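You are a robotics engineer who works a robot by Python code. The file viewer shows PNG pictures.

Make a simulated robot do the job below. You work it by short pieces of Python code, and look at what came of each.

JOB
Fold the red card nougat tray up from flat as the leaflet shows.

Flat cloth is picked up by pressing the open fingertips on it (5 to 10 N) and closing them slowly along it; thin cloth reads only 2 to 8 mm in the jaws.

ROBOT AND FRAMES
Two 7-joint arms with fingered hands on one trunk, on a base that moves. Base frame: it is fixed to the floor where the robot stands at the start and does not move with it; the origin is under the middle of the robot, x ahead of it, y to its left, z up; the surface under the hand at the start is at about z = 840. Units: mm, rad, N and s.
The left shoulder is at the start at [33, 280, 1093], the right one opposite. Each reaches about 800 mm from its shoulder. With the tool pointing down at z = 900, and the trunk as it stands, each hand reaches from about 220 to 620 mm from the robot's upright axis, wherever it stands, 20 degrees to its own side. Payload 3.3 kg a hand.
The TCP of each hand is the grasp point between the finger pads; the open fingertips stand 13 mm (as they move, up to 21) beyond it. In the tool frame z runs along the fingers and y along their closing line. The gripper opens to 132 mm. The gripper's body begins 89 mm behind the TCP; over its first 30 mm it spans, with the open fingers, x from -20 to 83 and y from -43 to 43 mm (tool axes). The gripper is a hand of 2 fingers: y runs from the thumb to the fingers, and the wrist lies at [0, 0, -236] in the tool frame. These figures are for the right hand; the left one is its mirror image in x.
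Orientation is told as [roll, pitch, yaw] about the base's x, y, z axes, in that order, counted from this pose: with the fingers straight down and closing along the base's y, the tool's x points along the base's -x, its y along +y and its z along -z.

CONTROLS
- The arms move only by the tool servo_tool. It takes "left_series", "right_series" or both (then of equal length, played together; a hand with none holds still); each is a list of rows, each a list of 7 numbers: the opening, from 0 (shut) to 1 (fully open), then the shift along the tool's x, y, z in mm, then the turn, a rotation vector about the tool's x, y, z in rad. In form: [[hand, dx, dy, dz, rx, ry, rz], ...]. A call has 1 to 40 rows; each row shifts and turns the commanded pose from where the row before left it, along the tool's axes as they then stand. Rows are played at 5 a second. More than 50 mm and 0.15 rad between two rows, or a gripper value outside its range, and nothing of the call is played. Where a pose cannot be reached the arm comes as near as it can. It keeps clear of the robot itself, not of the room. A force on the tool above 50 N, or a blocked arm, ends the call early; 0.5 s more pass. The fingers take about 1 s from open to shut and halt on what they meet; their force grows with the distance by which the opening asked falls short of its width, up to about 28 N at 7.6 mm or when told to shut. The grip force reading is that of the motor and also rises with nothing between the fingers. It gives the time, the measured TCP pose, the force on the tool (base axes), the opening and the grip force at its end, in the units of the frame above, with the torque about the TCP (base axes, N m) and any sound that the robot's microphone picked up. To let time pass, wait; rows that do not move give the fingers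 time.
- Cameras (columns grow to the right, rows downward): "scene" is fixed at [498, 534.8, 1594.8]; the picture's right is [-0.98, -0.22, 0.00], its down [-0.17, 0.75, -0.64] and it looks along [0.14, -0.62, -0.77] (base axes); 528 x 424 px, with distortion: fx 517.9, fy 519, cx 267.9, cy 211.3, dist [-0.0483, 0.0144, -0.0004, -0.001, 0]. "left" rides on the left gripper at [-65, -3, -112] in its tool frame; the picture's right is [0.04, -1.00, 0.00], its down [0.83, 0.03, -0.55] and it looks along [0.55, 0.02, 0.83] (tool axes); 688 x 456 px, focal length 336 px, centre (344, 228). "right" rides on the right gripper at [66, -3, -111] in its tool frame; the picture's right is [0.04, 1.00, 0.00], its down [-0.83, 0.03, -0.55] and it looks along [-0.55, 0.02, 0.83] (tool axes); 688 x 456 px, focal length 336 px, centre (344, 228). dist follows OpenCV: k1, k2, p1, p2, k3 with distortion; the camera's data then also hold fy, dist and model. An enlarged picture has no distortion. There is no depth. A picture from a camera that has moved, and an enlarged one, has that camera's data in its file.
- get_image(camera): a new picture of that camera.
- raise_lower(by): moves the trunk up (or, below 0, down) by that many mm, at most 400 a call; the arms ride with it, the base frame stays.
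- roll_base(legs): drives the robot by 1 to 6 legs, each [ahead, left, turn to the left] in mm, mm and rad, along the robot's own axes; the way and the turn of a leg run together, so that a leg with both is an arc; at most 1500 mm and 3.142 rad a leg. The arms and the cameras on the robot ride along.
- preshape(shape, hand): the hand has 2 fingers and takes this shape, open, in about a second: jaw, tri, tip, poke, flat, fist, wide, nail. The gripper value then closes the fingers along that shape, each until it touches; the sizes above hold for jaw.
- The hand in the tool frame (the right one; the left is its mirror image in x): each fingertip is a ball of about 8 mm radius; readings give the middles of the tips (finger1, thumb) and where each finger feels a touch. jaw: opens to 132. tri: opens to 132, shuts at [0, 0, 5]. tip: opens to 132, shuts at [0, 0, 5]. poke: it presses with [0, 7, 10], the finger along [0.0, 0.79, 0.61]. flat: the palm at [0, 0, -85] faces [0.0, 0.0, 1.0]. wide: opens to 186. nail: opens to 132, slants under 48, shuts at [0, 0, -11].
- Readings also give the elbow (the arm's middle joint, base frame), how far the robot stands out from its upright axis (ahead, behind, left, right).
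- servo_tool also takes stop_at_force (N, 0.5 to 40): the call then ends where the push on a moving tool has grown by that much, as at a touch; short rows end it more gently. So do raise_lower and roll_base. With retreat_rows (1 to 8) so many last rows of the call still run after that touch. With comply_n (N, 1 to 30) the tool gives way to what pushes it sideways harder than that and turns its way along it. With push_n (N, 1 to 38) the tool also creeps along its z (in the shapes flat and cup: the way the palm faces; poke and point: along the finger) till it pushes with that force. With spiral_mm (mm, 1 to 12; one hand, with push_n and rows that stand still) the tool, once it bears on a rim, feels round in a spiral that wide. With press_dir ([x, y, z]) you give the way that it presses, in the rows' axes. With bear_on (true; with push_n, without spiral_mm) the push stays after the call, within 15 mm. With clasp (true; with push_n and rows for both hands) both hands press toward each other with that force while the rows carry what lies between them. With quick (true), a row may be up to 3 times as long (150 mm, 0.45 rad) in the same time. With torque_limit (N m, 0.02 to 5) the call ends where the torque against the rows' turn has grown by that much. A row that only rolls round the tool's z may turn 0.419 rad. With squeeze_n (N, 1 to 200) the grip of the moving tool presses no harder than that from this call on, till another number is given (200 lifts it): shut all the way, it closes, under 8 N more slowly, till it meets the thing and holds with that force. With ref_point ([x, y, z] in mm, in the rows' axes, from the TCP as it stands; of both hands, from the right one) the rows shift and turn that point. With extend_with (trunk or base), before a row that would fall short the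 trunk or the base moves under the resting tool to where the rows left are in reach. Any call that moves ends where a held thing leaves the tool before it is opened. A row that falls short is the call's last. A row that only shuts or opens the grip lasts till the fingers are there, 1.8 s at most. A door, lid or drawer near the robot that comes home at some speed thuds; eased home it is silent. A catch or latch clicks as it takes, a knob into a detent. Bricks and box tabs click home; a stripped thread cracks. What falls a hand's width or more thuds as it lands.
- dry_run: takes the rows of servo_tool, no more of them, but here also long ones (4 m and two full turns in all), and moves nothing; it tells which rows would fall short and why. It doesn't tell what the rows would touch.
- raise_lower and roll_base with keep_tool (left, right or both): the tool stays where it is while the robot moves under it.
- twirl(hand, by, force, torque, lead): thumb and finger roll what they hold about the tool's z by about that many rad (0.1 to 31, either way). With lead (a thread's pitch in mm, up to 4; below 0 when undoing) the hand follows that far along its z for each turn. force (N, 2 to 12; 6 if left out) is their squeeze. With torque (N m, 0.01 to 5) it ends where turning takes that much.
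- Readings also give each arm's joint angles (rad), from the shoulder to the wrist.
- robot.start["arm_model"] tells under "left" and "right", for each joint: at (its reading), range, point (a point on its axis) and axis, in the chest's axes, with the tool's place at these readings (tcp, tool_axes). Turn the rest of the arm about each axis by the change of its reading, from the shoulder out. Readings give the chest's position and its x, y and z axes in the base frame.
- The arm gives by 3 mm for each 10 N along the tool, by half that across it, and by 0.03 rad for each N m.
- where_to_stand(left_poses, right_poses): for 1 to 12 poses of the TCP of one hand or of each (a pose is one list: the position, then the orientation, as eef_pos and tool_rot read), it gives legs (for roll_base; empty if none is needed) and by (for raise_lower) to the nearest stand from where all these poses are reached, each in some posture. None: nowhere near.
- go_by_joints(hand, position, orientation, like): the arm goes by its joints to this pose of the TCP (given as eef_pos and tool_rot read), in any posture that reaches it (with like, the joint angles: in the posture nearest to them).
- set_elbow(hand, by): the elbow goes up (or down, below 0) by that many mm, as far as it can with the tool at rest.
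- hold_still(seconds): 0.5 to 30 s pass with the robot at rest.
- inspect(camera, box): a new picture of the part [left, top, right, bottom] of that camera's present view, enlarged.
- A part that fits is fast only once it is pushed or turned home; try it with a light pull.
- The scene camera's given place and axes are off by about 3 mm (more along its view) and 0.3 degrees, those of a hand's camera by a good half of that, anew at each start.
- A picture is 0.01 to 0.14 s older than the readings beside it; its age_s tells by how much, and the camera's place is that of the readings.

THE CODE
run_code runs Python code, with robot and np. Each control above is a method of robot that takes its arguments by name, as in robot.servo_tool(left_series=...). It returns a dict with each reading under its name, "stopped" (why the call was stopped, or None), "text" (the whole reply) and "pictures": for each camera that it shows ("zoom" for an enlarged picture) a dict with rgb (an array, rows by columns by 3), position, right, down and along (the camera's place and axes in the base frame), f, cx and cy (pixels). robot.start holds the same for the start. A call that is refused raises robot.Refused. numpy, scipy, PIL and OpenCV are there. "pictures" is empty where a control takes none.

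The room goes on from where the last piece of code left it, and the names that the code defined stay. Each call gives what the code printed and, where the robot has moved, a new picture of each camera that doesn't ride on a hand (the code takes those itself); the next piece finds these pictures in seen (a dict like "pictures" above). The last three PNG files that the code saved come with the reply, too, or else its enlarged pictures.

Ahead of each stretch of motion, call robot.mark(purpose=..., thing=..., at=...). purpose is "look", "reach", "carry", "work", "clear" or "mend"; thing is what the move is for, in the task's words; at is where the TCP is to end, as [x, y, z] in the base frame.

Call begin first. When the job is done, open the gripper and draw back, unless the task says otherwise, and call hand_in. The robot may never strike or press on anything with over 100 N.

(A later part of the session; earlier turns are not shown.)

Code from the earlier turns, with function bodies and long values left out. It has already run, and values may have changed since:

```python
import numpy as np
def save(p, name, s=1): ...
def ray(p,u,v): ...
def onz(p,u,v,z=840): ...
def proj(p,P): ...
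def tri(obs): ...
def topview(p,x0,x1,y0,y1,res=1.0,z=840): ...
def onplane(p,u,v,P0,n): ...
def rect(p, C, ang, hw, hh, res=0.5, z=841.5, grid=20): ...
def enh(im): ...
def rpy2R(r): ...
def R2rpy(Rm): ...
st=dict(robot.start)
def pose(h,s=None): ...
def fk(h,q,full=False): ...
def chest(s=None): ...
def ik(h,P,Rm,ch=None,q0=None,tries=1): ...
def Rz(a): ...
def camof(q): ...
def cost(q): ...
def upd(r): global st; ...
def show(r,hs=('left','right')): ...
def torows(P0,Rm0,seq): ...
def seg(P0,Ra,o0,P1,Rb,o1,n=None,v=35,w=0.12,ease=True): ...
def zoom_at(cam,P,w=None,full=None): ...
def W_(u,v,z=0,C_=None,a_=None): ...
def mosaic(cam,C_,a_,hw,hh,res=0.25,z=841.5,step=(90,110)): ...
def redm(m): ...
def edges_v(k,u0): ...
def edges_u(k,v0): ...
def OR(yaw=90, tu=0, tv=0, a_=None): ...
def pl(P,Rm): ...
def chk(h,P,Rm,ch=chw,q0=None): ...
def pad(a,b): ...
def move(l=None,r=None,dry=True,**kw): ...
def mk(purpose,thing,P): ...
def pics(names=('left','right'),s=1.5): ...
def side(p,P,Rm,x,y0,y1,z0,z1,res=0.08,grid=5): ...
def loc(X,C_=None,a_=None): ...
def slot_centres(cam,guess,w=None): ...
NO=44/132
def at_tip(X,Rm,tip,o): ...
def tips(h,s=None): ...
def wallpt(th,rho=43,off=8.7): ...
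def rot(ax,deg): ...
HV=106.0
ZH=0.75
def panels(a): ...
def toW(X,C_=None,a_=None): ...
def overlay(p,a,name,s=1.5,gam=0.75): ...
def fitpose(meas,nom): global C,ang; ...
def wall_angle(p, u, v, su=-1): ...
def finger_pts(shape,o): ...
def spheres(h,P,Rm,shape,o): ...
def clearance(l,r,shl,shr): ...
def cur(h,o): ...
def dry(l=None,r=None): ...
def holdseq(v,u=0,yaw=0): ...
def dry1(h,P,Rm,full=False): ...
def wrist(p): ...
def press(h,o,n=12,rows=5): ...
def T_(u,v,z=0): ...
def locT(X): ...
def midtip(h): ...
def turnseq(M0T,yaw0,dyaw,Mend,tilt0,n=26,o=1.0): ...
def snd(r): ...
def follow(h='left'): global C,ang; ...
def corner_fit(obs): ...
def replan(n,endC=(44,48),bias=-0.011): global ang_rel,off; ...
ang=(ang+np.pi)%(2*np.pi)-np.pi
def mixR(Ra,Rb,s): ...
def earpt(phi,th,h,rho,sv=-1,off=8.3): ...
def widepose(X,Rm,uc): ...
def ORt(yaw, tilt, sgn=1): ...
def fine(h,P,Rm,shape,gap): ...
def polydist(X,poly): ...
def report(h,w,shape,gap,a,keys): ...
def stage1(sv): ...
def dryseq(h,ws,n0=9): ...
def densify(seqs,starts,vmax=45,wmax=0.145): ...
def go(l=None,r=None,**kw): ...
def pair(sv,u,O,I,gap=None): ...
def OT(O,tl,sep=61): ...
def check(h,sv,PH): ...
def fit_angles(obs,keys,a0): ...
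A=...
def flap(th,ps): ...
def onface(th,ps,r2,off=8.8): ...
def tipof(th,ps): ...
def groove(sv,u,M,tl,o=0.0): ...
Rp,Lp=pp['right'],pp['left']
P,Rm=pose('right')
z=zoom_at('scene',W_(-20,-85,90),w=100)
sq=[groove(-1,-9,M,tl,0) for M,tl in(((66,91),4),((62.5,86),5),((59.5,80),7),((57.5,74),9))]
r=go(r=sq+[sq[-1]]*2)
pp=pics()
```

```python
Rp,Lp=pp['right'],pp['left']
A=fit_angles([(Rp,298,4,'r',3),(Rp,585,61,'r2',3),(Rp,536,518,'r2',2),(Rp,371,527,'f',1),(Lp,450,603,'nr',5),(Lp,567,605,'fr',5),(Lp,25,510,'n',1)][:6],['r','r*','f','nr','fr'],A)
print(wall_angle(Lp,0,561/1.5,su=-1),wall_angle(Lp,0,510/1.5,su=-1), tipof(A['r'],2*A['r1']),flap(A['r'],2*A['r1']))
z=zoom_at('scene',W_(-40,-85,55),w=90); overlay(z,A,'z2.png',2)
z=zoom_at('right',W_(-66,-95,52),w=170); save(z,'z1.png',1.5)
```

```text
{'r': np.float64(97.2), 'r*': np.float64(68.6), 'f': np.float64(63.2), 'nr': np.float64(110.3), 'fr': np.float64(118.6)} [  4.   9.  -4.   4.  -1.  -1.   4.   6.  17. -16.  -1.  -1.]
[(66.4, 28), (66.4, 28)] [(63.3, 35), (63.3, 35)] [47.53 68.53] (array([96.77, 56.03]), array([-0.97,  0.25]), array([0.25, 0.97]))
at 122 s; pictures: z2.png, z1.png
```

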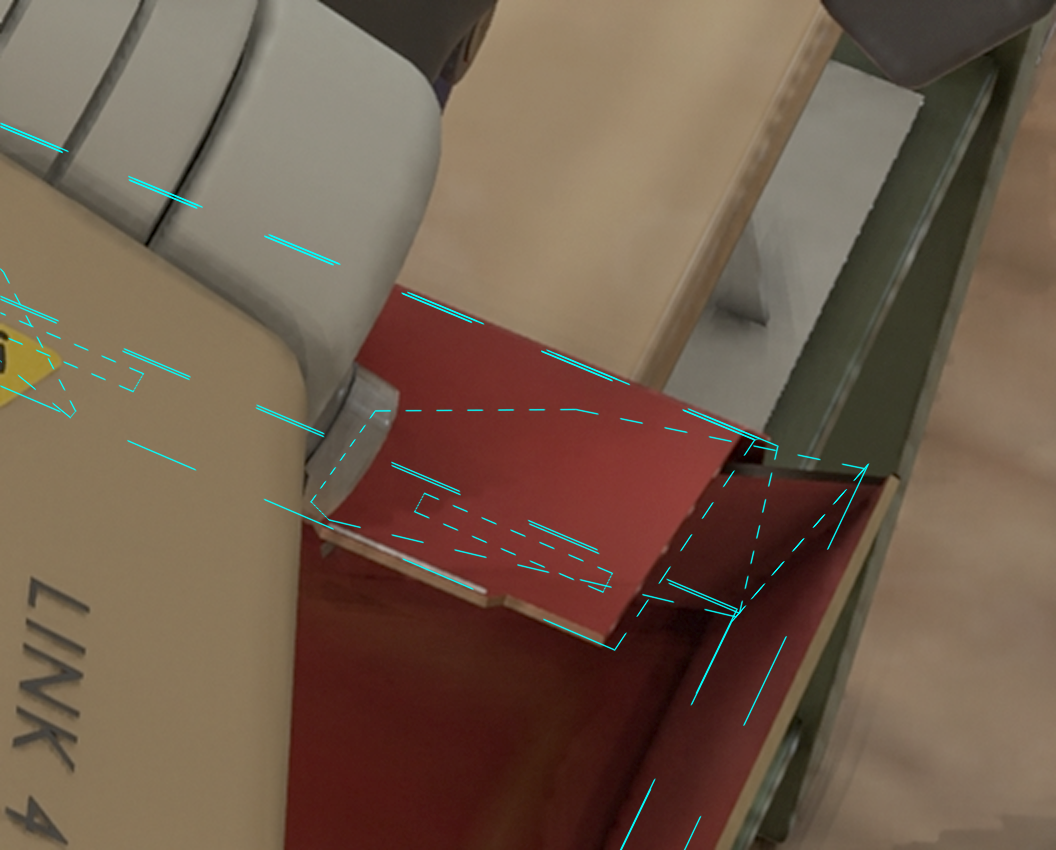

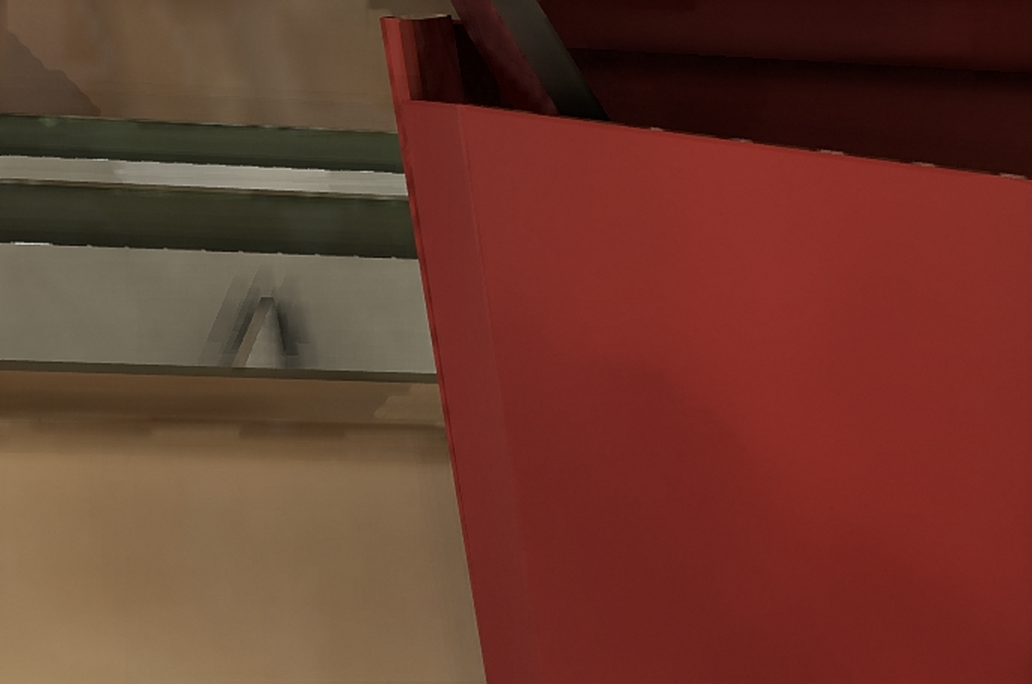

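```python
for ps in(80,90,100,115,130,145,160,170,180): print(ps,onface(90,ps,38,9.8 if ps<125 else 8.3))
sq=[groove(-1,-8,(66,72),7,0),groove(-1,-7,(71,70.5),4,0)]
Q=[(-6,(90,72),(65,70)),(-5,(99,70.5),(65,68.5)),(-4,(108,68),(65,67)),(-3,(117,62),(65,66)),(-2,(118,51),(64.5,65))]
sq+=[pair(-1,*q) for q in Q]; g=sq[-1][2]*132
sq+=[pair(-1,-1,(114.5,42),(63.5,63),gap=g)]
print([round(w[2]*132,1) for w in sq],clearance(cur('left',NO),sq,'nail','nail'))
mk('work','right inner wall',sq[-1][0])
r=go(r=sq+[sq[-1]]*2); print(r['right_fingertips'],tips('right'),r.get('right_touch'),r.get('right_mean force'))
A.update(r=90,r1=47,r2=47,fr=105,nr=105,f=82,n=82)
pp=pics(); overlay(pp['left'],A,'l.png'); overlay(pp['right'],A,'r.png')
```

```text
80 [67.71 72.76]
90 [65.17 66.08]
100 [63.81 59.07]
115 [64.05 48.42]
130 [67.93 37.07]
145 [73.59 28.29]
160 [81.26 21.28]
170 [87.24 17.82]
180 [93.7  15.45]
[0, 0, np.float64(8.1), np.float64(17.1), np.float64(26.0), np.float64(35.2), np.float64(38.3), np.float64(38.3)] [33. 34. 30. 30. 32. 36. 44. 49.]
t 125.0 stopped: None
left [554.3 149.7 840.2] [-0.    0.14  1.29] F [-0.2 -0.6  9.5] open 43.0 g 0.1
right [511.3  34.3 886.3] [ 0.44 -0.   -0.27] F [0.4 0.8 7.8] open 45.0 g 0.0
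[[0.7, 31.3, -9.6], [-0.2, -27.1, -10.5]] [array([ -0.97, -57.23,  67.49]), array([   0.1 , -110.47,   43.49])] [[0.6, 27.3, -2.1], None] [-0.92, 0.46, 6.35]
at 125 s; pictures: scene, l.png, r.png
```

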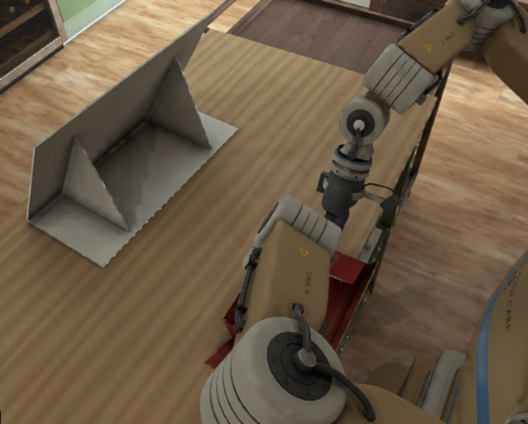

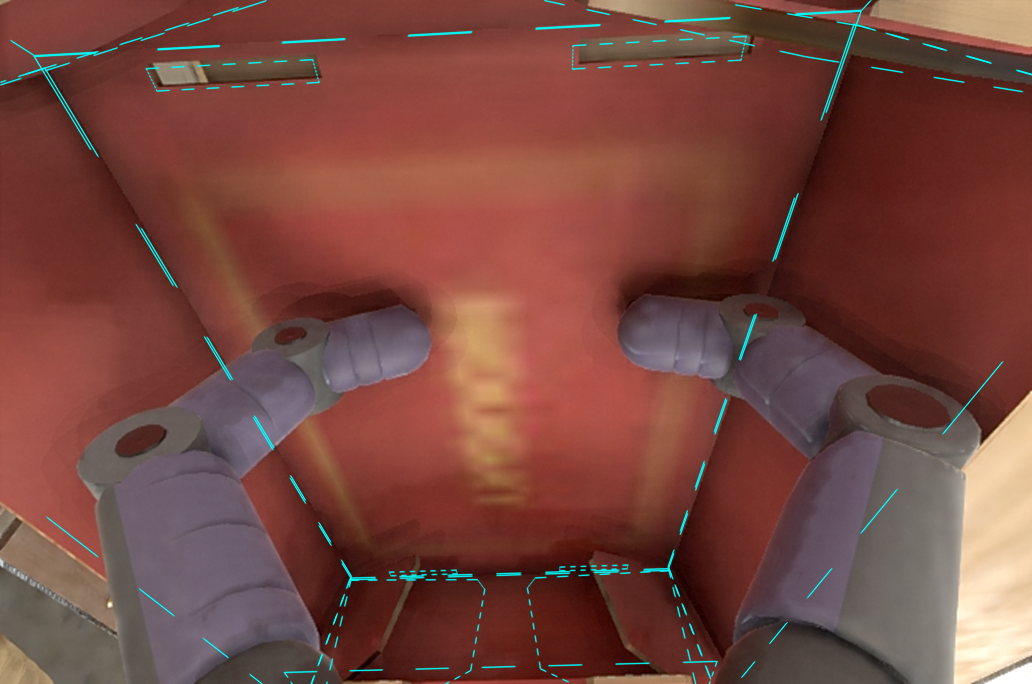

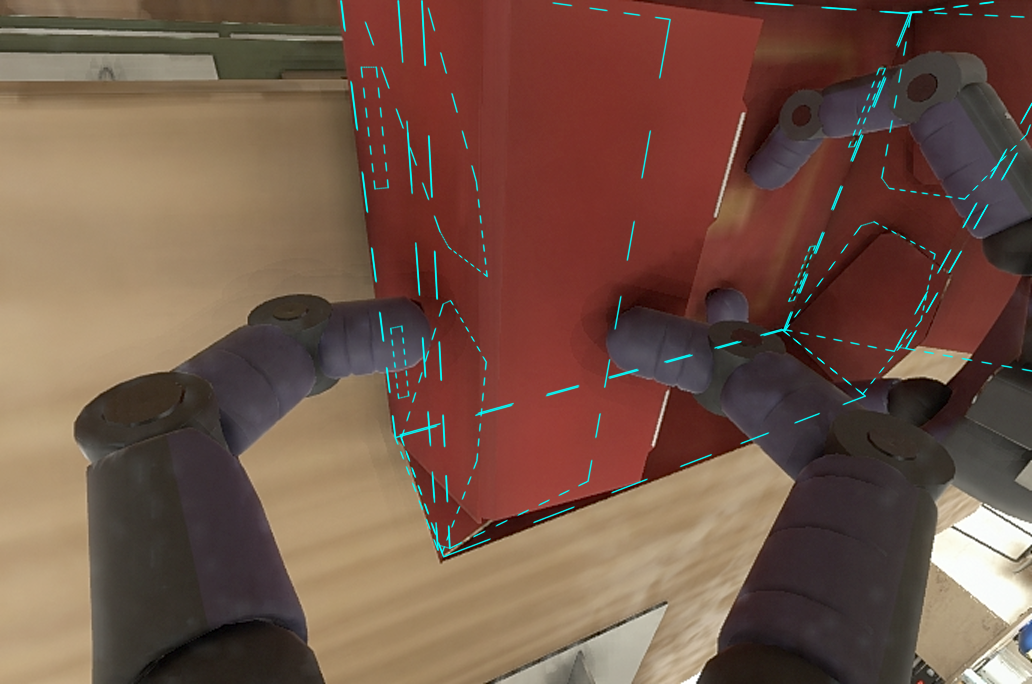

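```python
Rp,Lp=pp['right'],pp['left']
A.update(r=105,r1=35,r2=35,f=70,n=70,fr=135,nr=135)
A=fit_angles([(Rp,476,520,'r',2),(Rp,763,18,'r2',3),(Rp,641,481,'r2',2),(Rp,441,561,'f',1),(Lp,419,556,'nr',4),(Lp,594,551,'fr',4),(Lp,383,650,'nr',3),(Lp,627,648,'fr',3)],['r','r*','f','n','nr','fr'],A)
print(wall_angle(Lp,0,530/1.5,su=-1),flap(A['r'],2*A['r1']))
for k in('nr','fr'): print(k,panels(A)[k][1:4])
z=zoom_at('scene',W_(-40,-85,55),w=90); overlay(z,A,'z2.png',2)
z=zoom_at('left',W_(0,-85,35),w=300); overlay(z,A,'z1.png',1.5,gam=0.6)
overlay(Rp,A,'r.png')
```

```text
{'r': np.float64(107.9), 'r*': np.float64(63.7), 'f': np.float64(72.8), 'n': np.float64(75.2), 'nr': np.float64(137.7), 'fr': np.float64(140.0)} [ 7.  5. -2.  5. -1.  3.  1.  5. -1.  4. -4.  5.  0. -3.  1. -7.]
[(64.4, 32), (64.4, 32)] (array([86.76, 53.49]), array([-0.99,  0.15]), array([0.15, 0.99]))
nr [[ -84.34 -104.     49.38]
 [ -56.63  -73.33   53.91]
 [ -37.02  -54.85   45.64]]
fr [[  86.38 -104.     48.8 ]
 [  60.08  -72.23   54.12]
 [  40.87  -53.09   46.46]]
at 125 s; pictures: z2.png, z1.png, r.png
```

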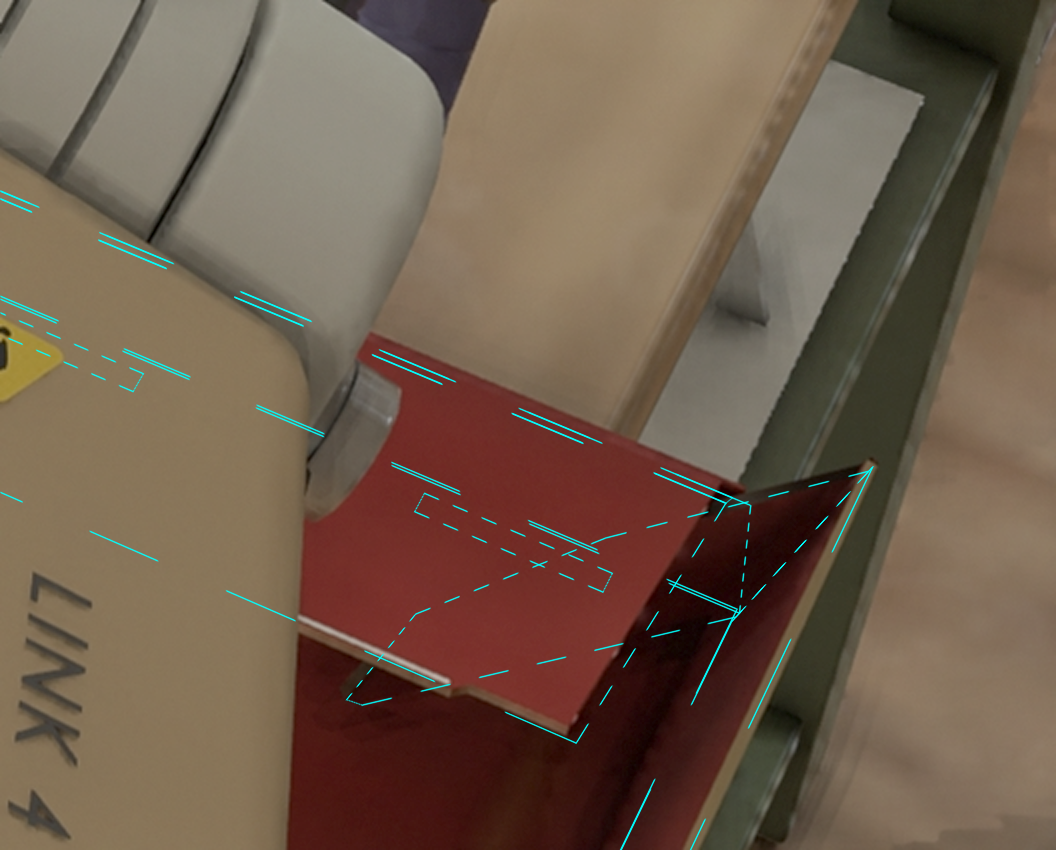

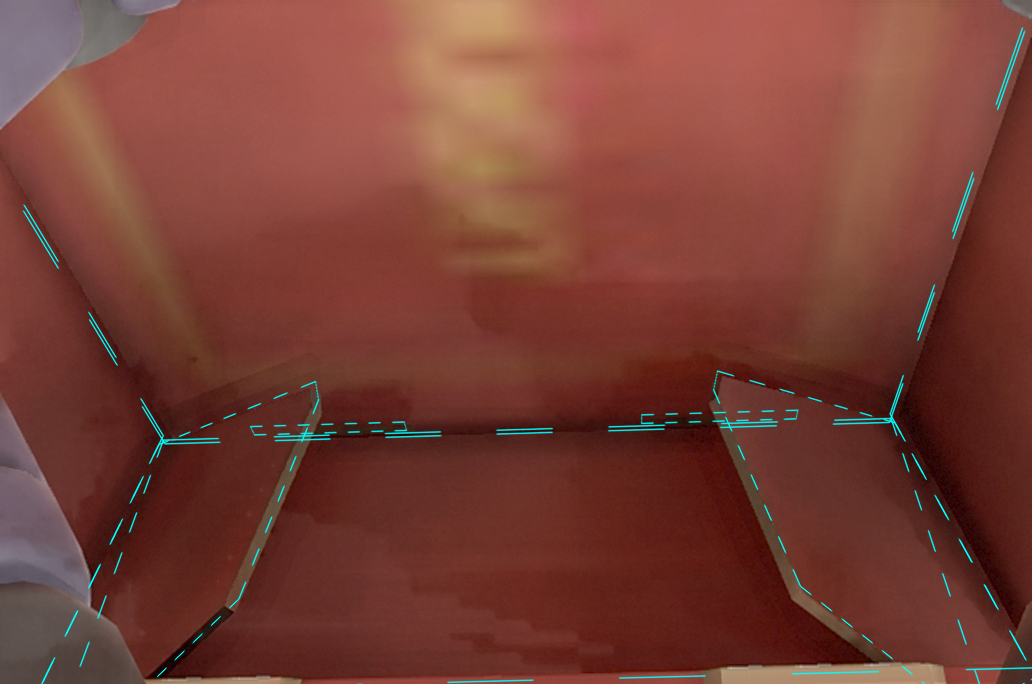

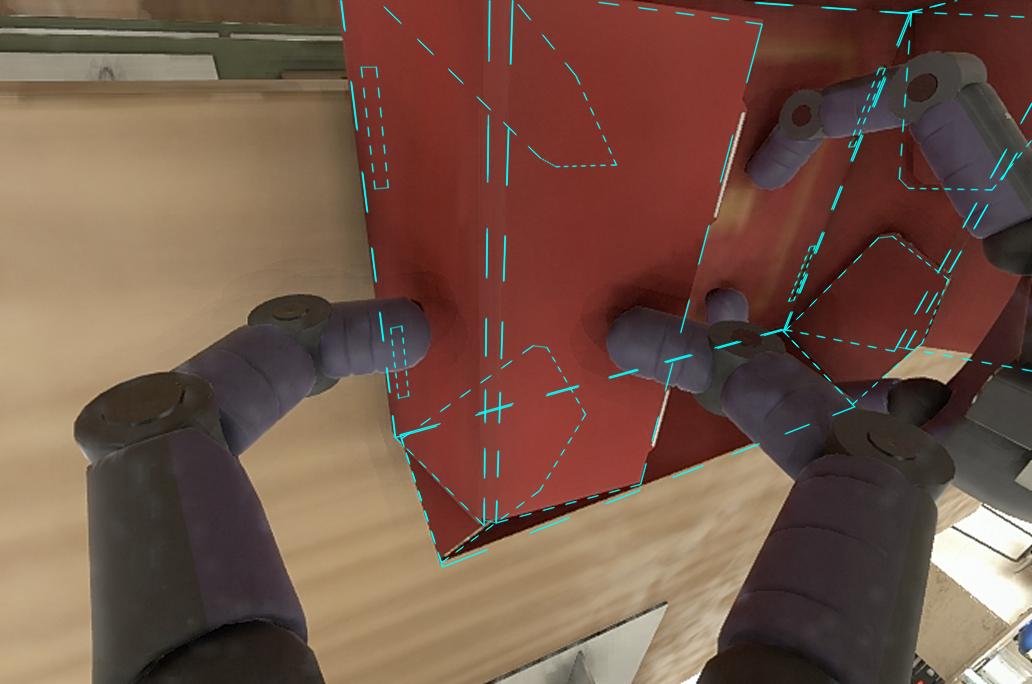

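```python
g=38.3
def pr(sv,u,I,tl,gap,tz=-11.2):
    # pose from the inner fingertip, the lean and the gap
    Rm=ORt(0,tl,sv); return (W_(u,sv*I[0],I[1])-Rm@np.array([0,-sv*(gap/2+8.4),tz]),Rm,gap/132)
sq=[pr(-1,-1,I,tl,g) for I,tl in(((66,70),26),((70,78),29),((74,88),33),((78,100),36),((82,112),36),((86,120),35))]
print([np.round(loc(w[0]+w[1]@np.array([0,-27.5,-11]))[1:]) for w in sq])
mk('mend','right inner wall',sq[-1][0])
r=go(r=sq+[sq[-1]],squeeze_n=200); print(r['right_fingertips'],tips('right'),r.get('right_touch'))
A.update(r=70,r1=16,r2=16,fr=82,nr=82,f=66,n=66)
pp=pics(); overlay(pp['left'],A,'l.png'); overlay(pp['right'],A,'r.png')
```

```text
[array([-115.,   46.]), array([-118.,   51.]), array([-120.,   58.]), array([-122.,   67.]), array([-126.,   79.]), array([-131.,   88.])]
t 127.4 stopped: None
left [554.4 149.7 840.2] [-0.    0.14  1.29] F [ 0.  -1.8  7.9] open 43.3 g 0.0
right [504.1  15.5 933.4] [ 0.6   0.   -0.28] F [-0.4 -0.4  1.3] open 37.5 g 0.0
[[0.0, 27.0, -10.7], [-0.2, -27.1, -10.5]] [array([ -1.89, -85.35, 116.72]), array([  -2.02, -129.8 ,   85.88])] None
at 127 s; pictures: scene, l.png, r.png
```

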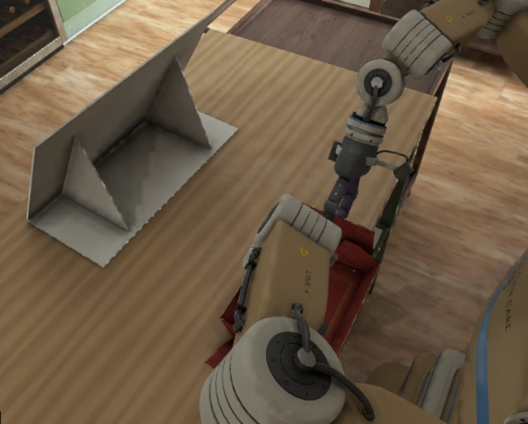

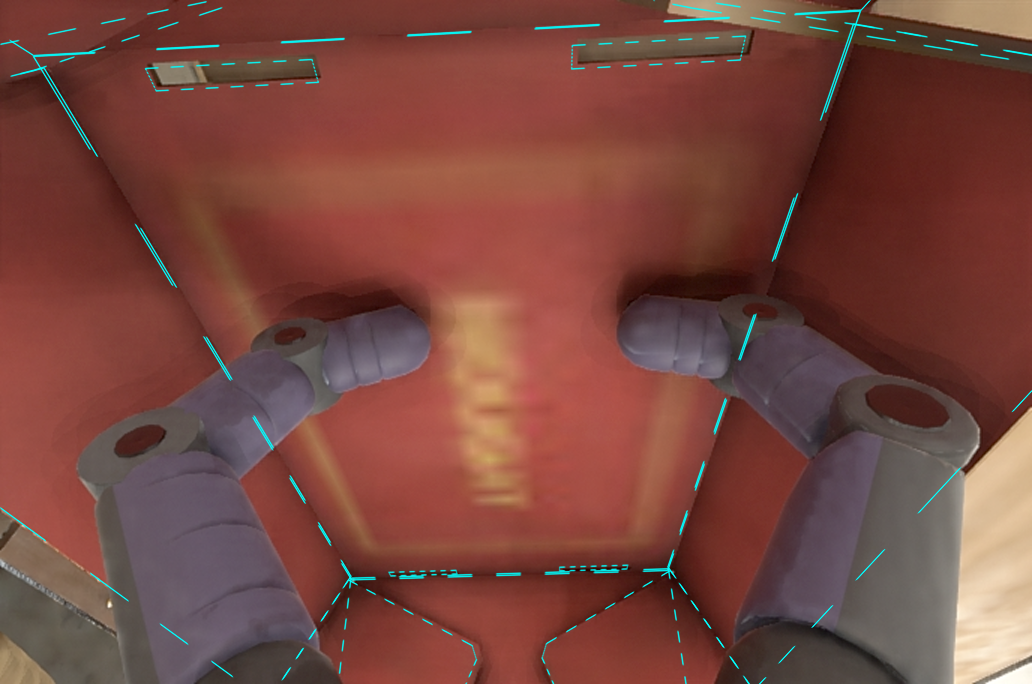

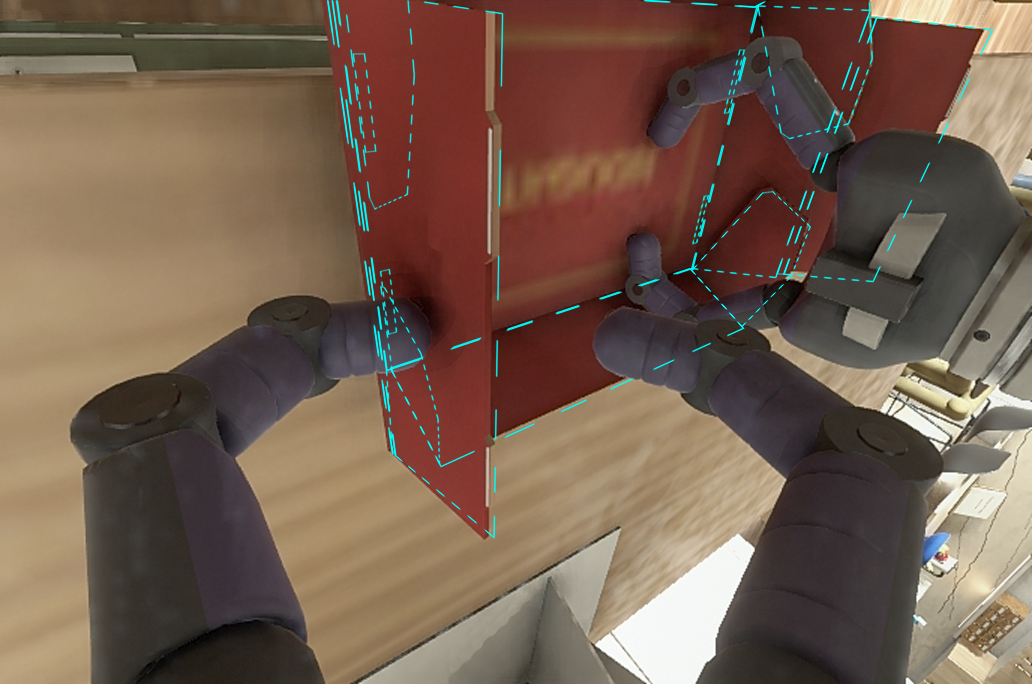

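```python
def jp(sv,u,O,I,gap=None):
    O=np.array(O,float);I=np.array(I,float); d=O-I; sep=np.linalg.norm(d); tl=np.degrees(np.arctan2(-d[1],d[0]))
    Rm=ORt(0,tl,sv); M=(O+I)/2; g=max(0,sep-16.6) if gap is None else gap
    return (W_(u,sv*M[0],M[1])-Rm@np.array([0,0,5.]),Rm,g/132)
def edgeball(th,ps,beta,rad=7.5):
    c=onface(th,ps,50.8,0.75); b=np.radians(beta); return c+rad*np.array([-np.sin(b),np.cos(b)])
def outer(th,I,sep,off=8.2):
    t=np.radians(th); p0=np.array([HV,ZH])+off*np.array([np.sin(t),-np.cos(t)]); d=np.array([np.cos(t),np.sin(t)])
    r1=min(np.roots([1,2*(p0-I)@d,(p0-I)@(p0-I)-sep**2]).real); return p0+r1*d
SEP=73.
for ps,b in((33,-5),(42,3),(51,11),(60,20),(70,28),(80,33),(90,38),(100,41),(110,43)):
    I=edgeball(87,ps,b); O=outer(87,I,SEP); print(ps,I,O,np.degrees(np.arctan2(I[1]-O[1],O[0]-I[0])).round(1))
mk('mend','right inner wall',W_(0,-98,80))
r=upd(robot.preshape(shape='jaw',hand='right')); print(tips('right'))
I0=np.array([82,113.]); O0=outer(87,I0,SEP); wE=jp(-1,0,O0,I0); print(O0,wE[2]*132)
P1,Rb=pose('right'); sq=seg(P1,Rb,1.0,*wE,n=7,ease=False)
for w in sq: print(np.round([loc(w[0]+w[1]@np.array([0,s*(w[2]*66+8.3),5]))[1:] for s in(1,-1)]).ravel(),round(w[2]*132))
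print(dry(None,sq))
```

```text
33 [ 83.73 109.11] [116.47  43.86] 63.4
42 [ 75.74 104.62] [116.48  44.05] 56.1
51 [68.55 98.98] [116.47  43.92] 49.0
60 [62.18 92.29] [116.45  43.46] 42.0
70 [56.65 83.93] [116.37  41.95] 35.1
80 [52.94 75.02] [116.19  38.59] 29.9
90 [50.77 65.67] [115.88  32.66] 26.9
100 [50.4  56.32] [115.38  23.06] 27.1
110 [51.69 47.19] [114.71  10.35] 30.3
[array([ -1.62, -38.25, 130.02]), array([  -2.53, -159.77,   46.95])]
[116.73  48.79] 56.4
[ -45.  130. -152.   45.] 121
[ -52.  129. -146.   44.] 110
[ -58.  127. -139.   43.] 100
[ -65.  124. -133.   44.] 89
[ -71.  121. -127.   45.] 78
[ -77.  117. -122.   47.] 67
[ -82.  113. -117.   49.] 56
every row is in reach
at 128 s; pictures: scene
```

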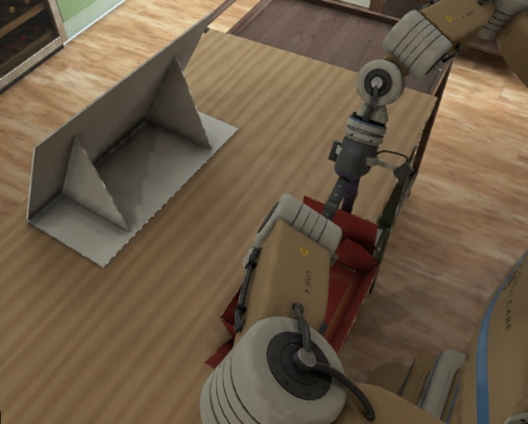

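```python
I0=np.array([83,112.]); O0=outer(87,I0,SEP); wE=jp(-1,0,O0,I0)
sq=seg(P1,Rb,1.0,*wE,n=7,ease=False); sq=[(p-[0,0,6*np.sin(np.pi*(i+1)/7)],q,o) for i,(p,q,o) in enumerate(sq)]
mk('work','right inner wall',sq[-1][0])
r=go(r=sq+[sq[-1]]*2); print(r['right_fingertips'],tips('right'),r.get('right_touch'))
A.update(r=87,r1=15,r2=15,fr=92,nr=92)
pp=pics(('right',)); overlay(pp['right'],A,'r.png')
z=zoom_at('right',W_(0,-84,104),w=200); overlay(z,A,'z1.png',1.5)
```

```text
t 130.8 stopped: None
left [554.3 149.6 840.5] [-0.    0.14  1.29] F [ 0.5  2.3 10.1] open 42.5 g 0.0
right [504.4  11.7 921.3] [ 1.09  0.   -0.27] F [-0.2 -0.3 -1. ] open 56.0 g 0.0
[[0.3, 34.6, 6.5], [0.1, -37.0, 4.4]] [array([ -1.  , -83.31, 108.15]), array([  -0.9 , -118.35,   45.67])] [None, [-0.2, -33.2, 11.0]]
at 131 s; pictures: scene, r.png, z1.png
```

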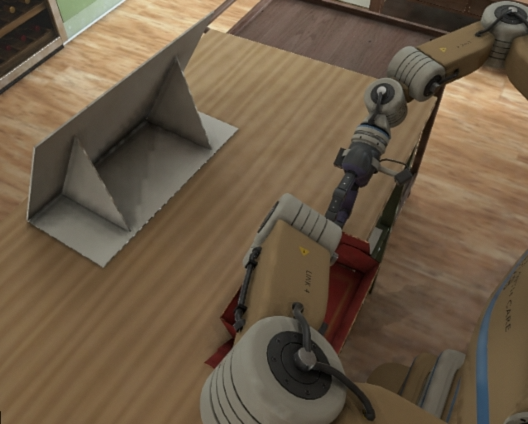

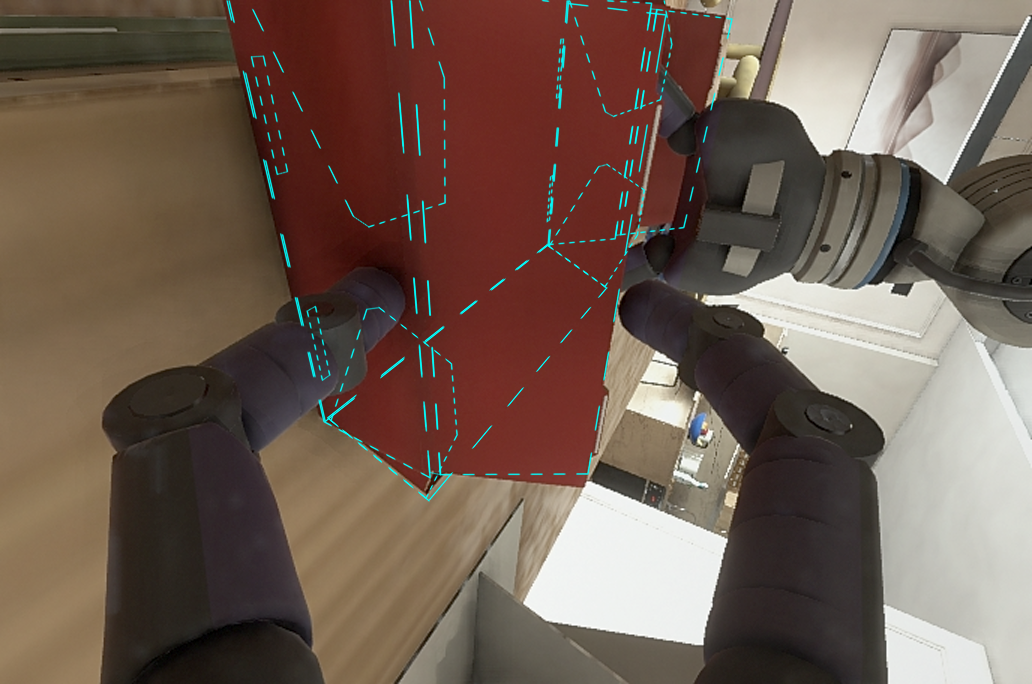

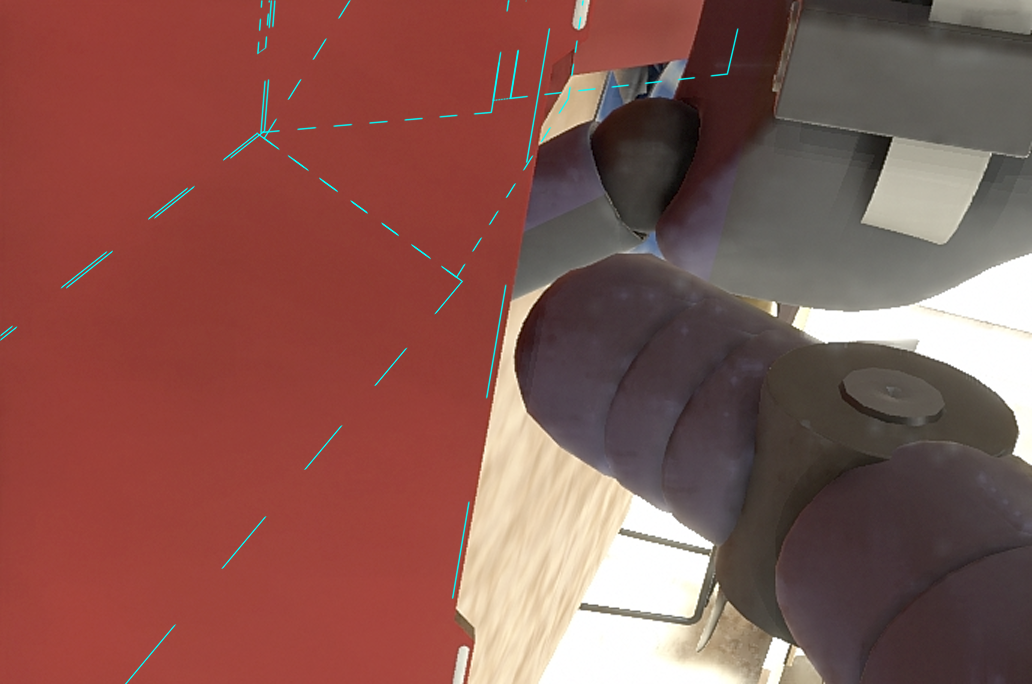

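```python
Rp=pp['right']
z=zoom_at('right',W_(68,-95,78),w=170); overlay(z,A,'z1.png',1.5,gam=0.6)
A=fit_angles([(Rp,431,473,'r',2),(Rp,587,487,'r2',2)],['r','r*'],A)
print(tipof(A['r'],2*A['r1']),loc(onplane(Rp,587/1.5,487/1.5,W_(66.2,0),Rz(ang)[:,0])),loc(onplane(Rp,324/1.5,420/1.5,W_(72,0),Rz(ang)[:,0])))
z=zoom_at('scene',W_(-40,-90,75),w=90); overlay(z,A,'z2.png',2)
```

```text
{'r': np.float64(88.3), 'r*': np.float64(21.0)} [0. 2. 2. 0.]
[ 90.22 105.34] [ 66.2  -90.55 104.64] [  72.   -105.43    0.54]
at 131 s; pictures: z1.png, z2.png
```

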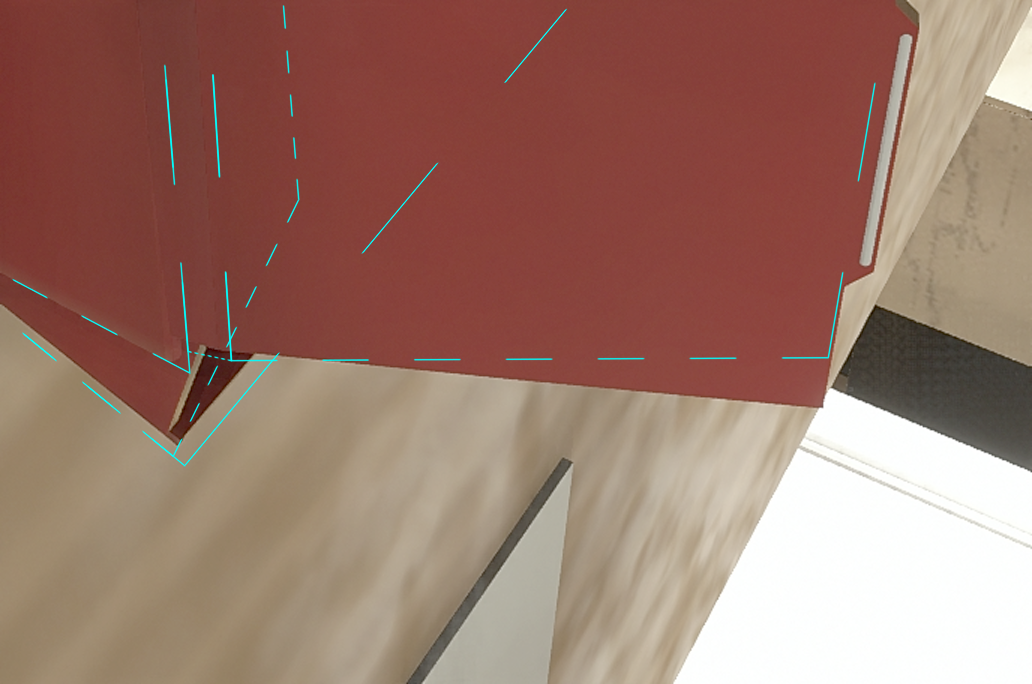

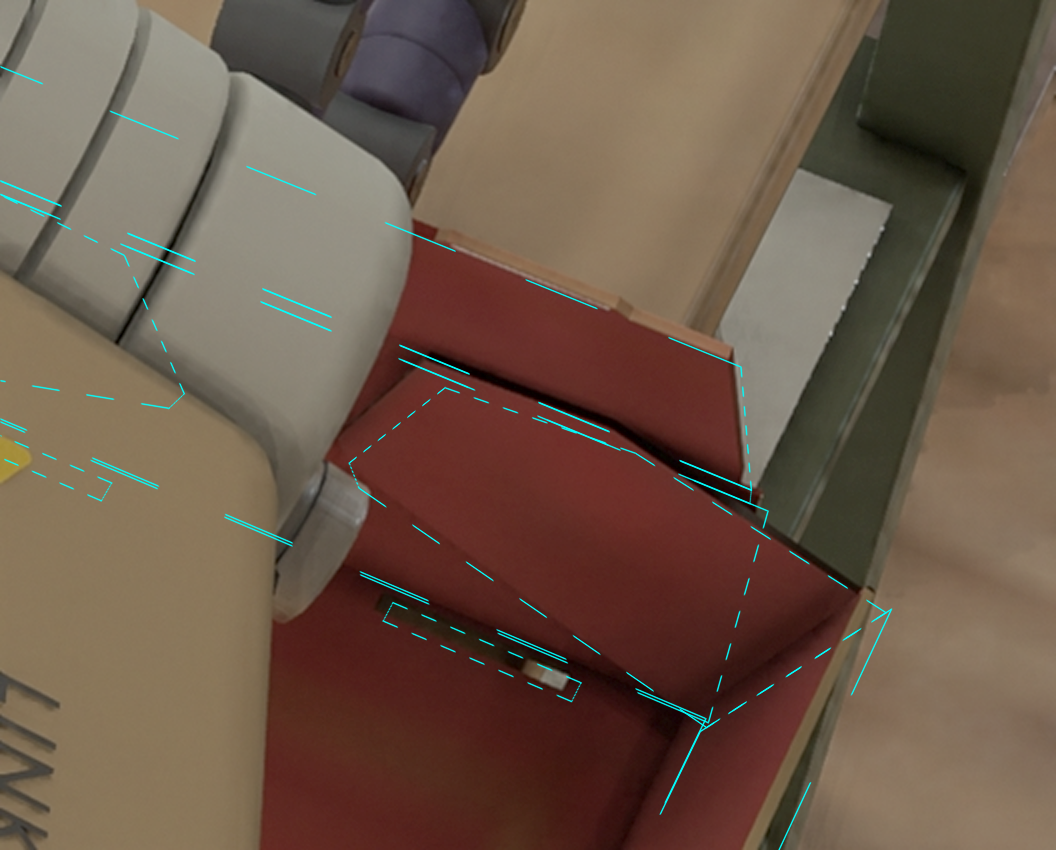

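```python
GAP=wE[2]*132
def jq(sv,u,O,I,gap,ti,to):
    # places the measured fingertips (tool frame) on O and I
    O=np.array(O,float);I=np.array(I,float); d=O-I; dt=np.array(ti)-np.array(to)
    tl=np.degrees(np.arctan2(-d[1],d[0]))+np.degrees(np.arctan2(dt[2],abs(dt[1])))
    Rm=ORt(0,tl,sv); M=(O+I)/2
    return (W_(u,sv*M[0],M[1])-Rm@((np.array(ti)+np.array(to))/2),Rm,gap/132)
ti,to=np.array([0,35.0,6.0]),np.array([0,-37.0,4.5]); SEP=72.
Is=[np.array(x) for x in((84.5,112.5),(89,114.5),(93,113.2))]+[edgeball(87,ps,b) for ps,b in((27,-14),(34,-6),(42,2),(51,10),(60,19),(70,27))]
sq=[jq(-1,0,outer(87,I,SEP),I,GAP,ti,to) for I in Is]
for w in sq: print(np.round([loc(w[0]+w[1]@t)[1:] for t in(ti,to)],1).ravel())
print(clearance(cur('left',NO),sq,'nail','jaw'))
mk('work','right inner wall',sq[-1][0])
r=go(r=sq+[sq[-1]]*2); print(r['right_fingertips'],tips('right'),r.get('right_touch'),r.get('right_mean force'))
A.update(r=87,r1=35,r2=35,fr=105,nr=105)
pp=pics(); overlay(pp['left'],A,'l.png'); overlay(pp['right'],A,'r.png')
```

```text
[ -84.5  112.5 -116.7   48.1]
[ -89.   114.5 -116.7   48. ]
[ -93.   113.2 -116.5   45.1]
[ -89.9  111.3 -116.5   44.4]
[ -83.   108.7 -116.5   44.9]
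[ -75.9  104.6 -116.5   45.2]
[ -68.7   99.  -116.5   45.2]
[ -62.3   92.3 -116.5   45. ]
[ -56.8   84.  -116.5   43.7]
[83. 88. 92. 89. 82. 75. 68. 63. 59.]
t 133.3 stopped: None
left [553.9 149.6 840.3] [-0.    0.14  1.29] F [-1.2  1.  11.2] open 42.5 g 0.1
right [511.3  28.5 910.8] [ 0.61 -0.   -0.27] F [-0.5 -0.7  0.8] open 57.0 g 0.0
[[0.7, 36.0, 4.6], [0.1, -37.0, 4.4]] [array([  0.74, -55.01,  87.01]), array([   1.28, -114.75,   45.06])] [None, [-0.1, -31.2, 9.3]] [-0.54, -1.26, 0.26]
at 133 s; pictures: scene, l.png, r.png
```

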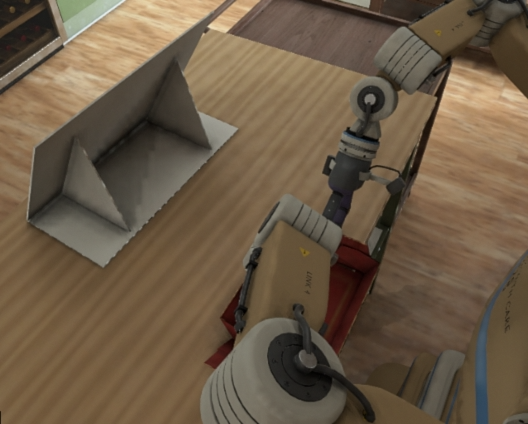

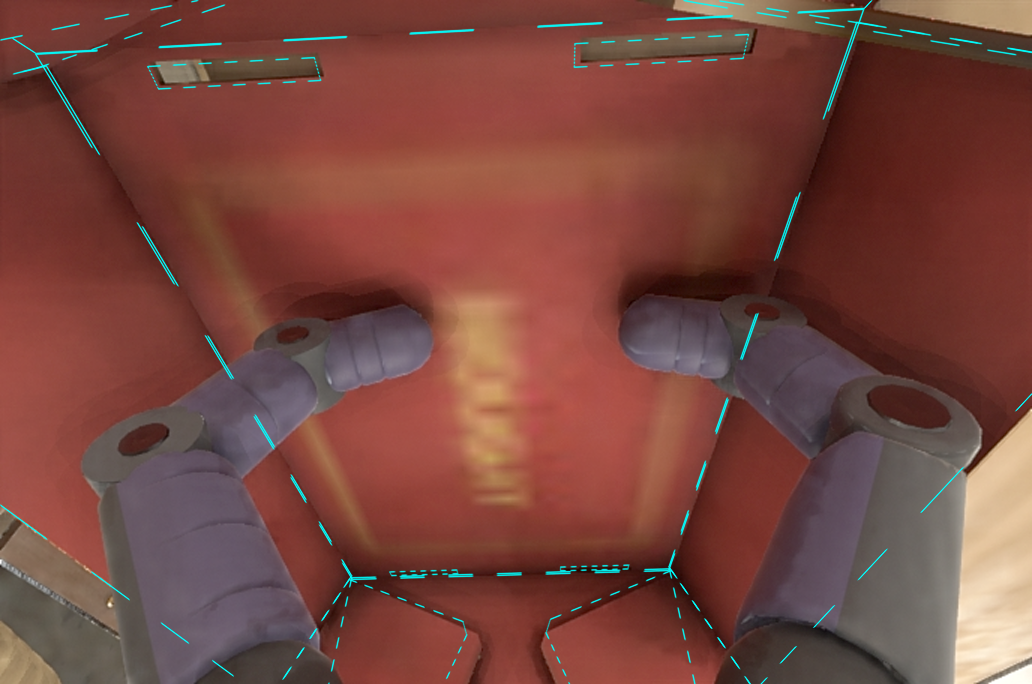

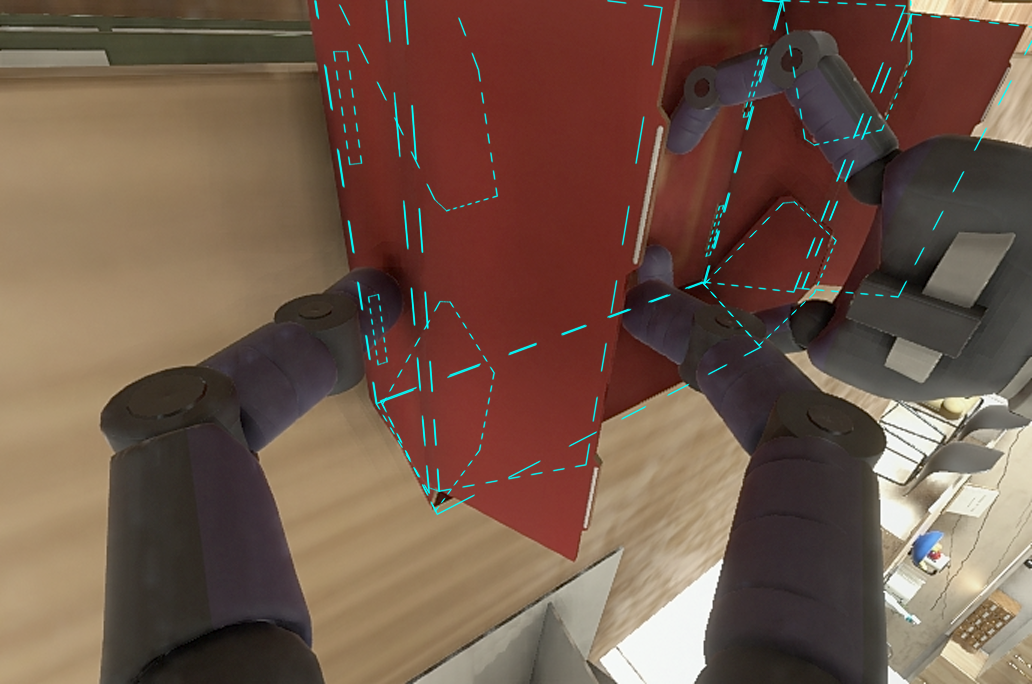

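```python
ti,to=np.array([0,36.0,4.8]),np.array([0,-37.0,4.5]); SEP=73.
sq=[jq(-1,0,outer(87,np.array(I,float),SEP),I,GAP,ti,to) for I in((60,96),(68,108),(78,115),(89,117),(98,113))]
G2=GAP-12; S2=61.; ti2,to2=np.array([0,30.2,5]),np.array([0,-30.8,4.7])
def facepose(sv,th,ps,r2,sep,gap,ti,to,u=0):
    I=onface(th,ps,r2,8.2); return jq(sv,u,outer(th,I,sep),I,gap,ti,to)
I=onface(87,22,45,9.5); sq+=[jq(-1,0,outer(87,I,S2),I,G2,ti2,to2)]*2
for w in sq: print(np.round([loc(w[0]+w[1]@t)[1:] for t in((ti,to) if w[2]*132>50 else (ti2,to2))],1).ravel())
mk('work','right inner wall',sq[-1][0])
r=go(r=sq+[sq[-1]]); print(r['right_fingertips'],tips('right'),r.get('right_touch'))
A.update(r=87,r1=12,r2=12,fr=92,nr=92)
pp=pics(('right',)); overlay(pp['right'],A,'r.png')
```

```text
[ -60.    96.  -116.8   50.1]
[ -68.   108.  -117.    53.9]
[ -78.   115.  -117.    53.3]
[ -89.   117.  -116.8   49.5]
[ -98.   113.  -116.4   42.4]
[-102.5  103.  -116.5   43.6]
[-102.5  103.  -116.5   43.6]
t 136.6 stopped: None
left [554.  149.5 840.3] [-0.    0.14  1.29] F [-0.2  0.1  9.4] open 42.8 g 0.1
right [501.5   1.9 915.7] [ 1.34  0.   -0.27] F [-0.2 -0.6 -0.1] open 44.0 g 0.0
[[-0.4, 29.8, 4.8], [0.3, -30.3, 4.8]] [array([  -0.48, -103.8 ,  102.8 ]), array([  -1.26, -117.61,   44.31])] [None, [0.2, -32.9, 13.8]]
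at 137 s; pictures: scene, r.png
```

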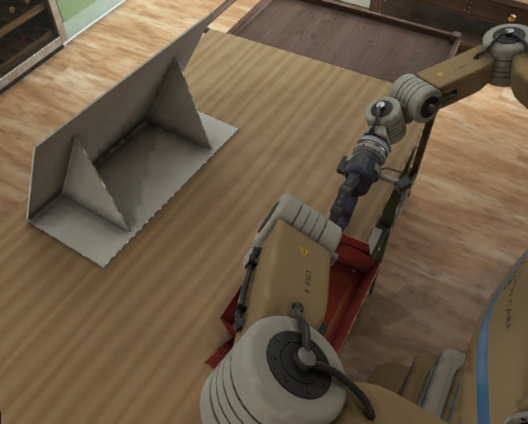

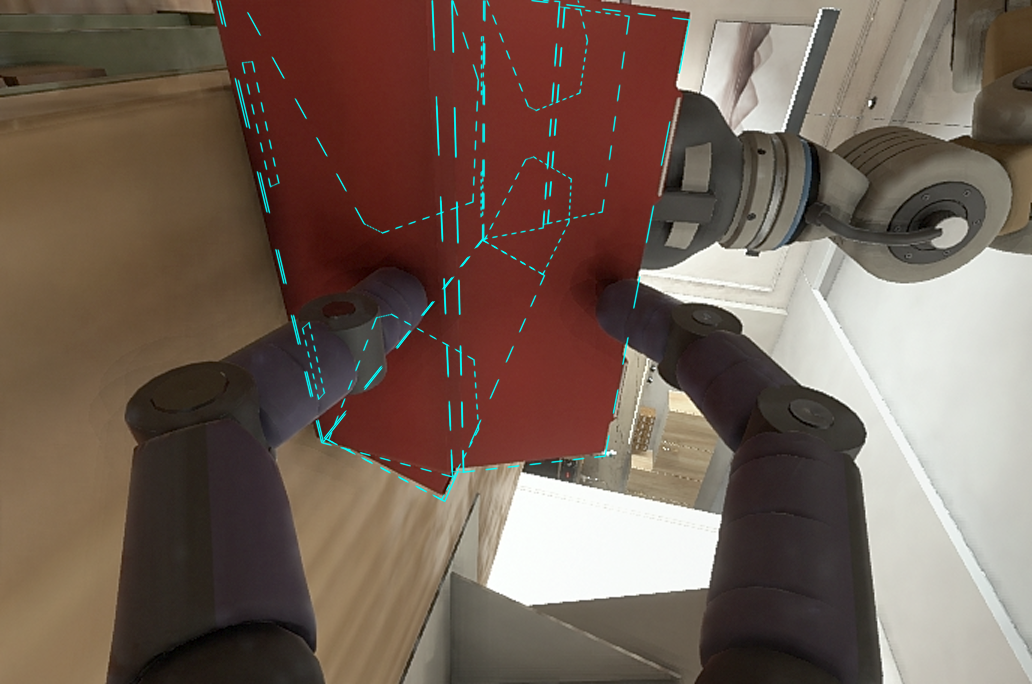

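```python
P_=pics(('left','right'))
sc=robot.get_image(camera='scene')['pictures']['scene']
z=zoom_at('scene',W_(0,0,30),w=220,full=sc); save(z,'s.png',1.5)
print(tips('right'),tips('left'))
print(st.keys() if hasattr(st,'keys') else st)
```

```text
[array([  -0.48, -103.8 ,  102.8 ]), array([  -1.26, -117.61,   44.31])] [array([-20.04,  42.32,  10.11]), array([41.36, 42.46, 10.91])]
dict_keys(['stopped', 'text', 'clock', 'left_eef_pos', 'left_tool_rot', 'left_contact_force', 'left_ft_torque', 'left_opening', 'left_grip_force', 'left_shape', 'left_fingertips', 'left_joint angles', 'left_elbow', 'right_eef_pos', 'right_tool_rot', 'right_contact_force', 'right_ft_torque', 'right_opening', 'right_grip_force', 'right_shape', 'right_fingertips', 'right_joint angles', 'right_elbow', 'trunk travel left (down, up)', 'robot x, y, heading', 'stands out', 'chest position', 'chest axes', 'pictures', 'arm_model', "left joints allow a turn about the tool's z of", "right joints allow a turn about the tool's z of", 'left_mean force', 'left_still pressing with', 'left_touch', 'right_mean force', 'right_touch', 'right_still pressing with'])
at 137 s; pictures: l.png, r.png, s.png
```

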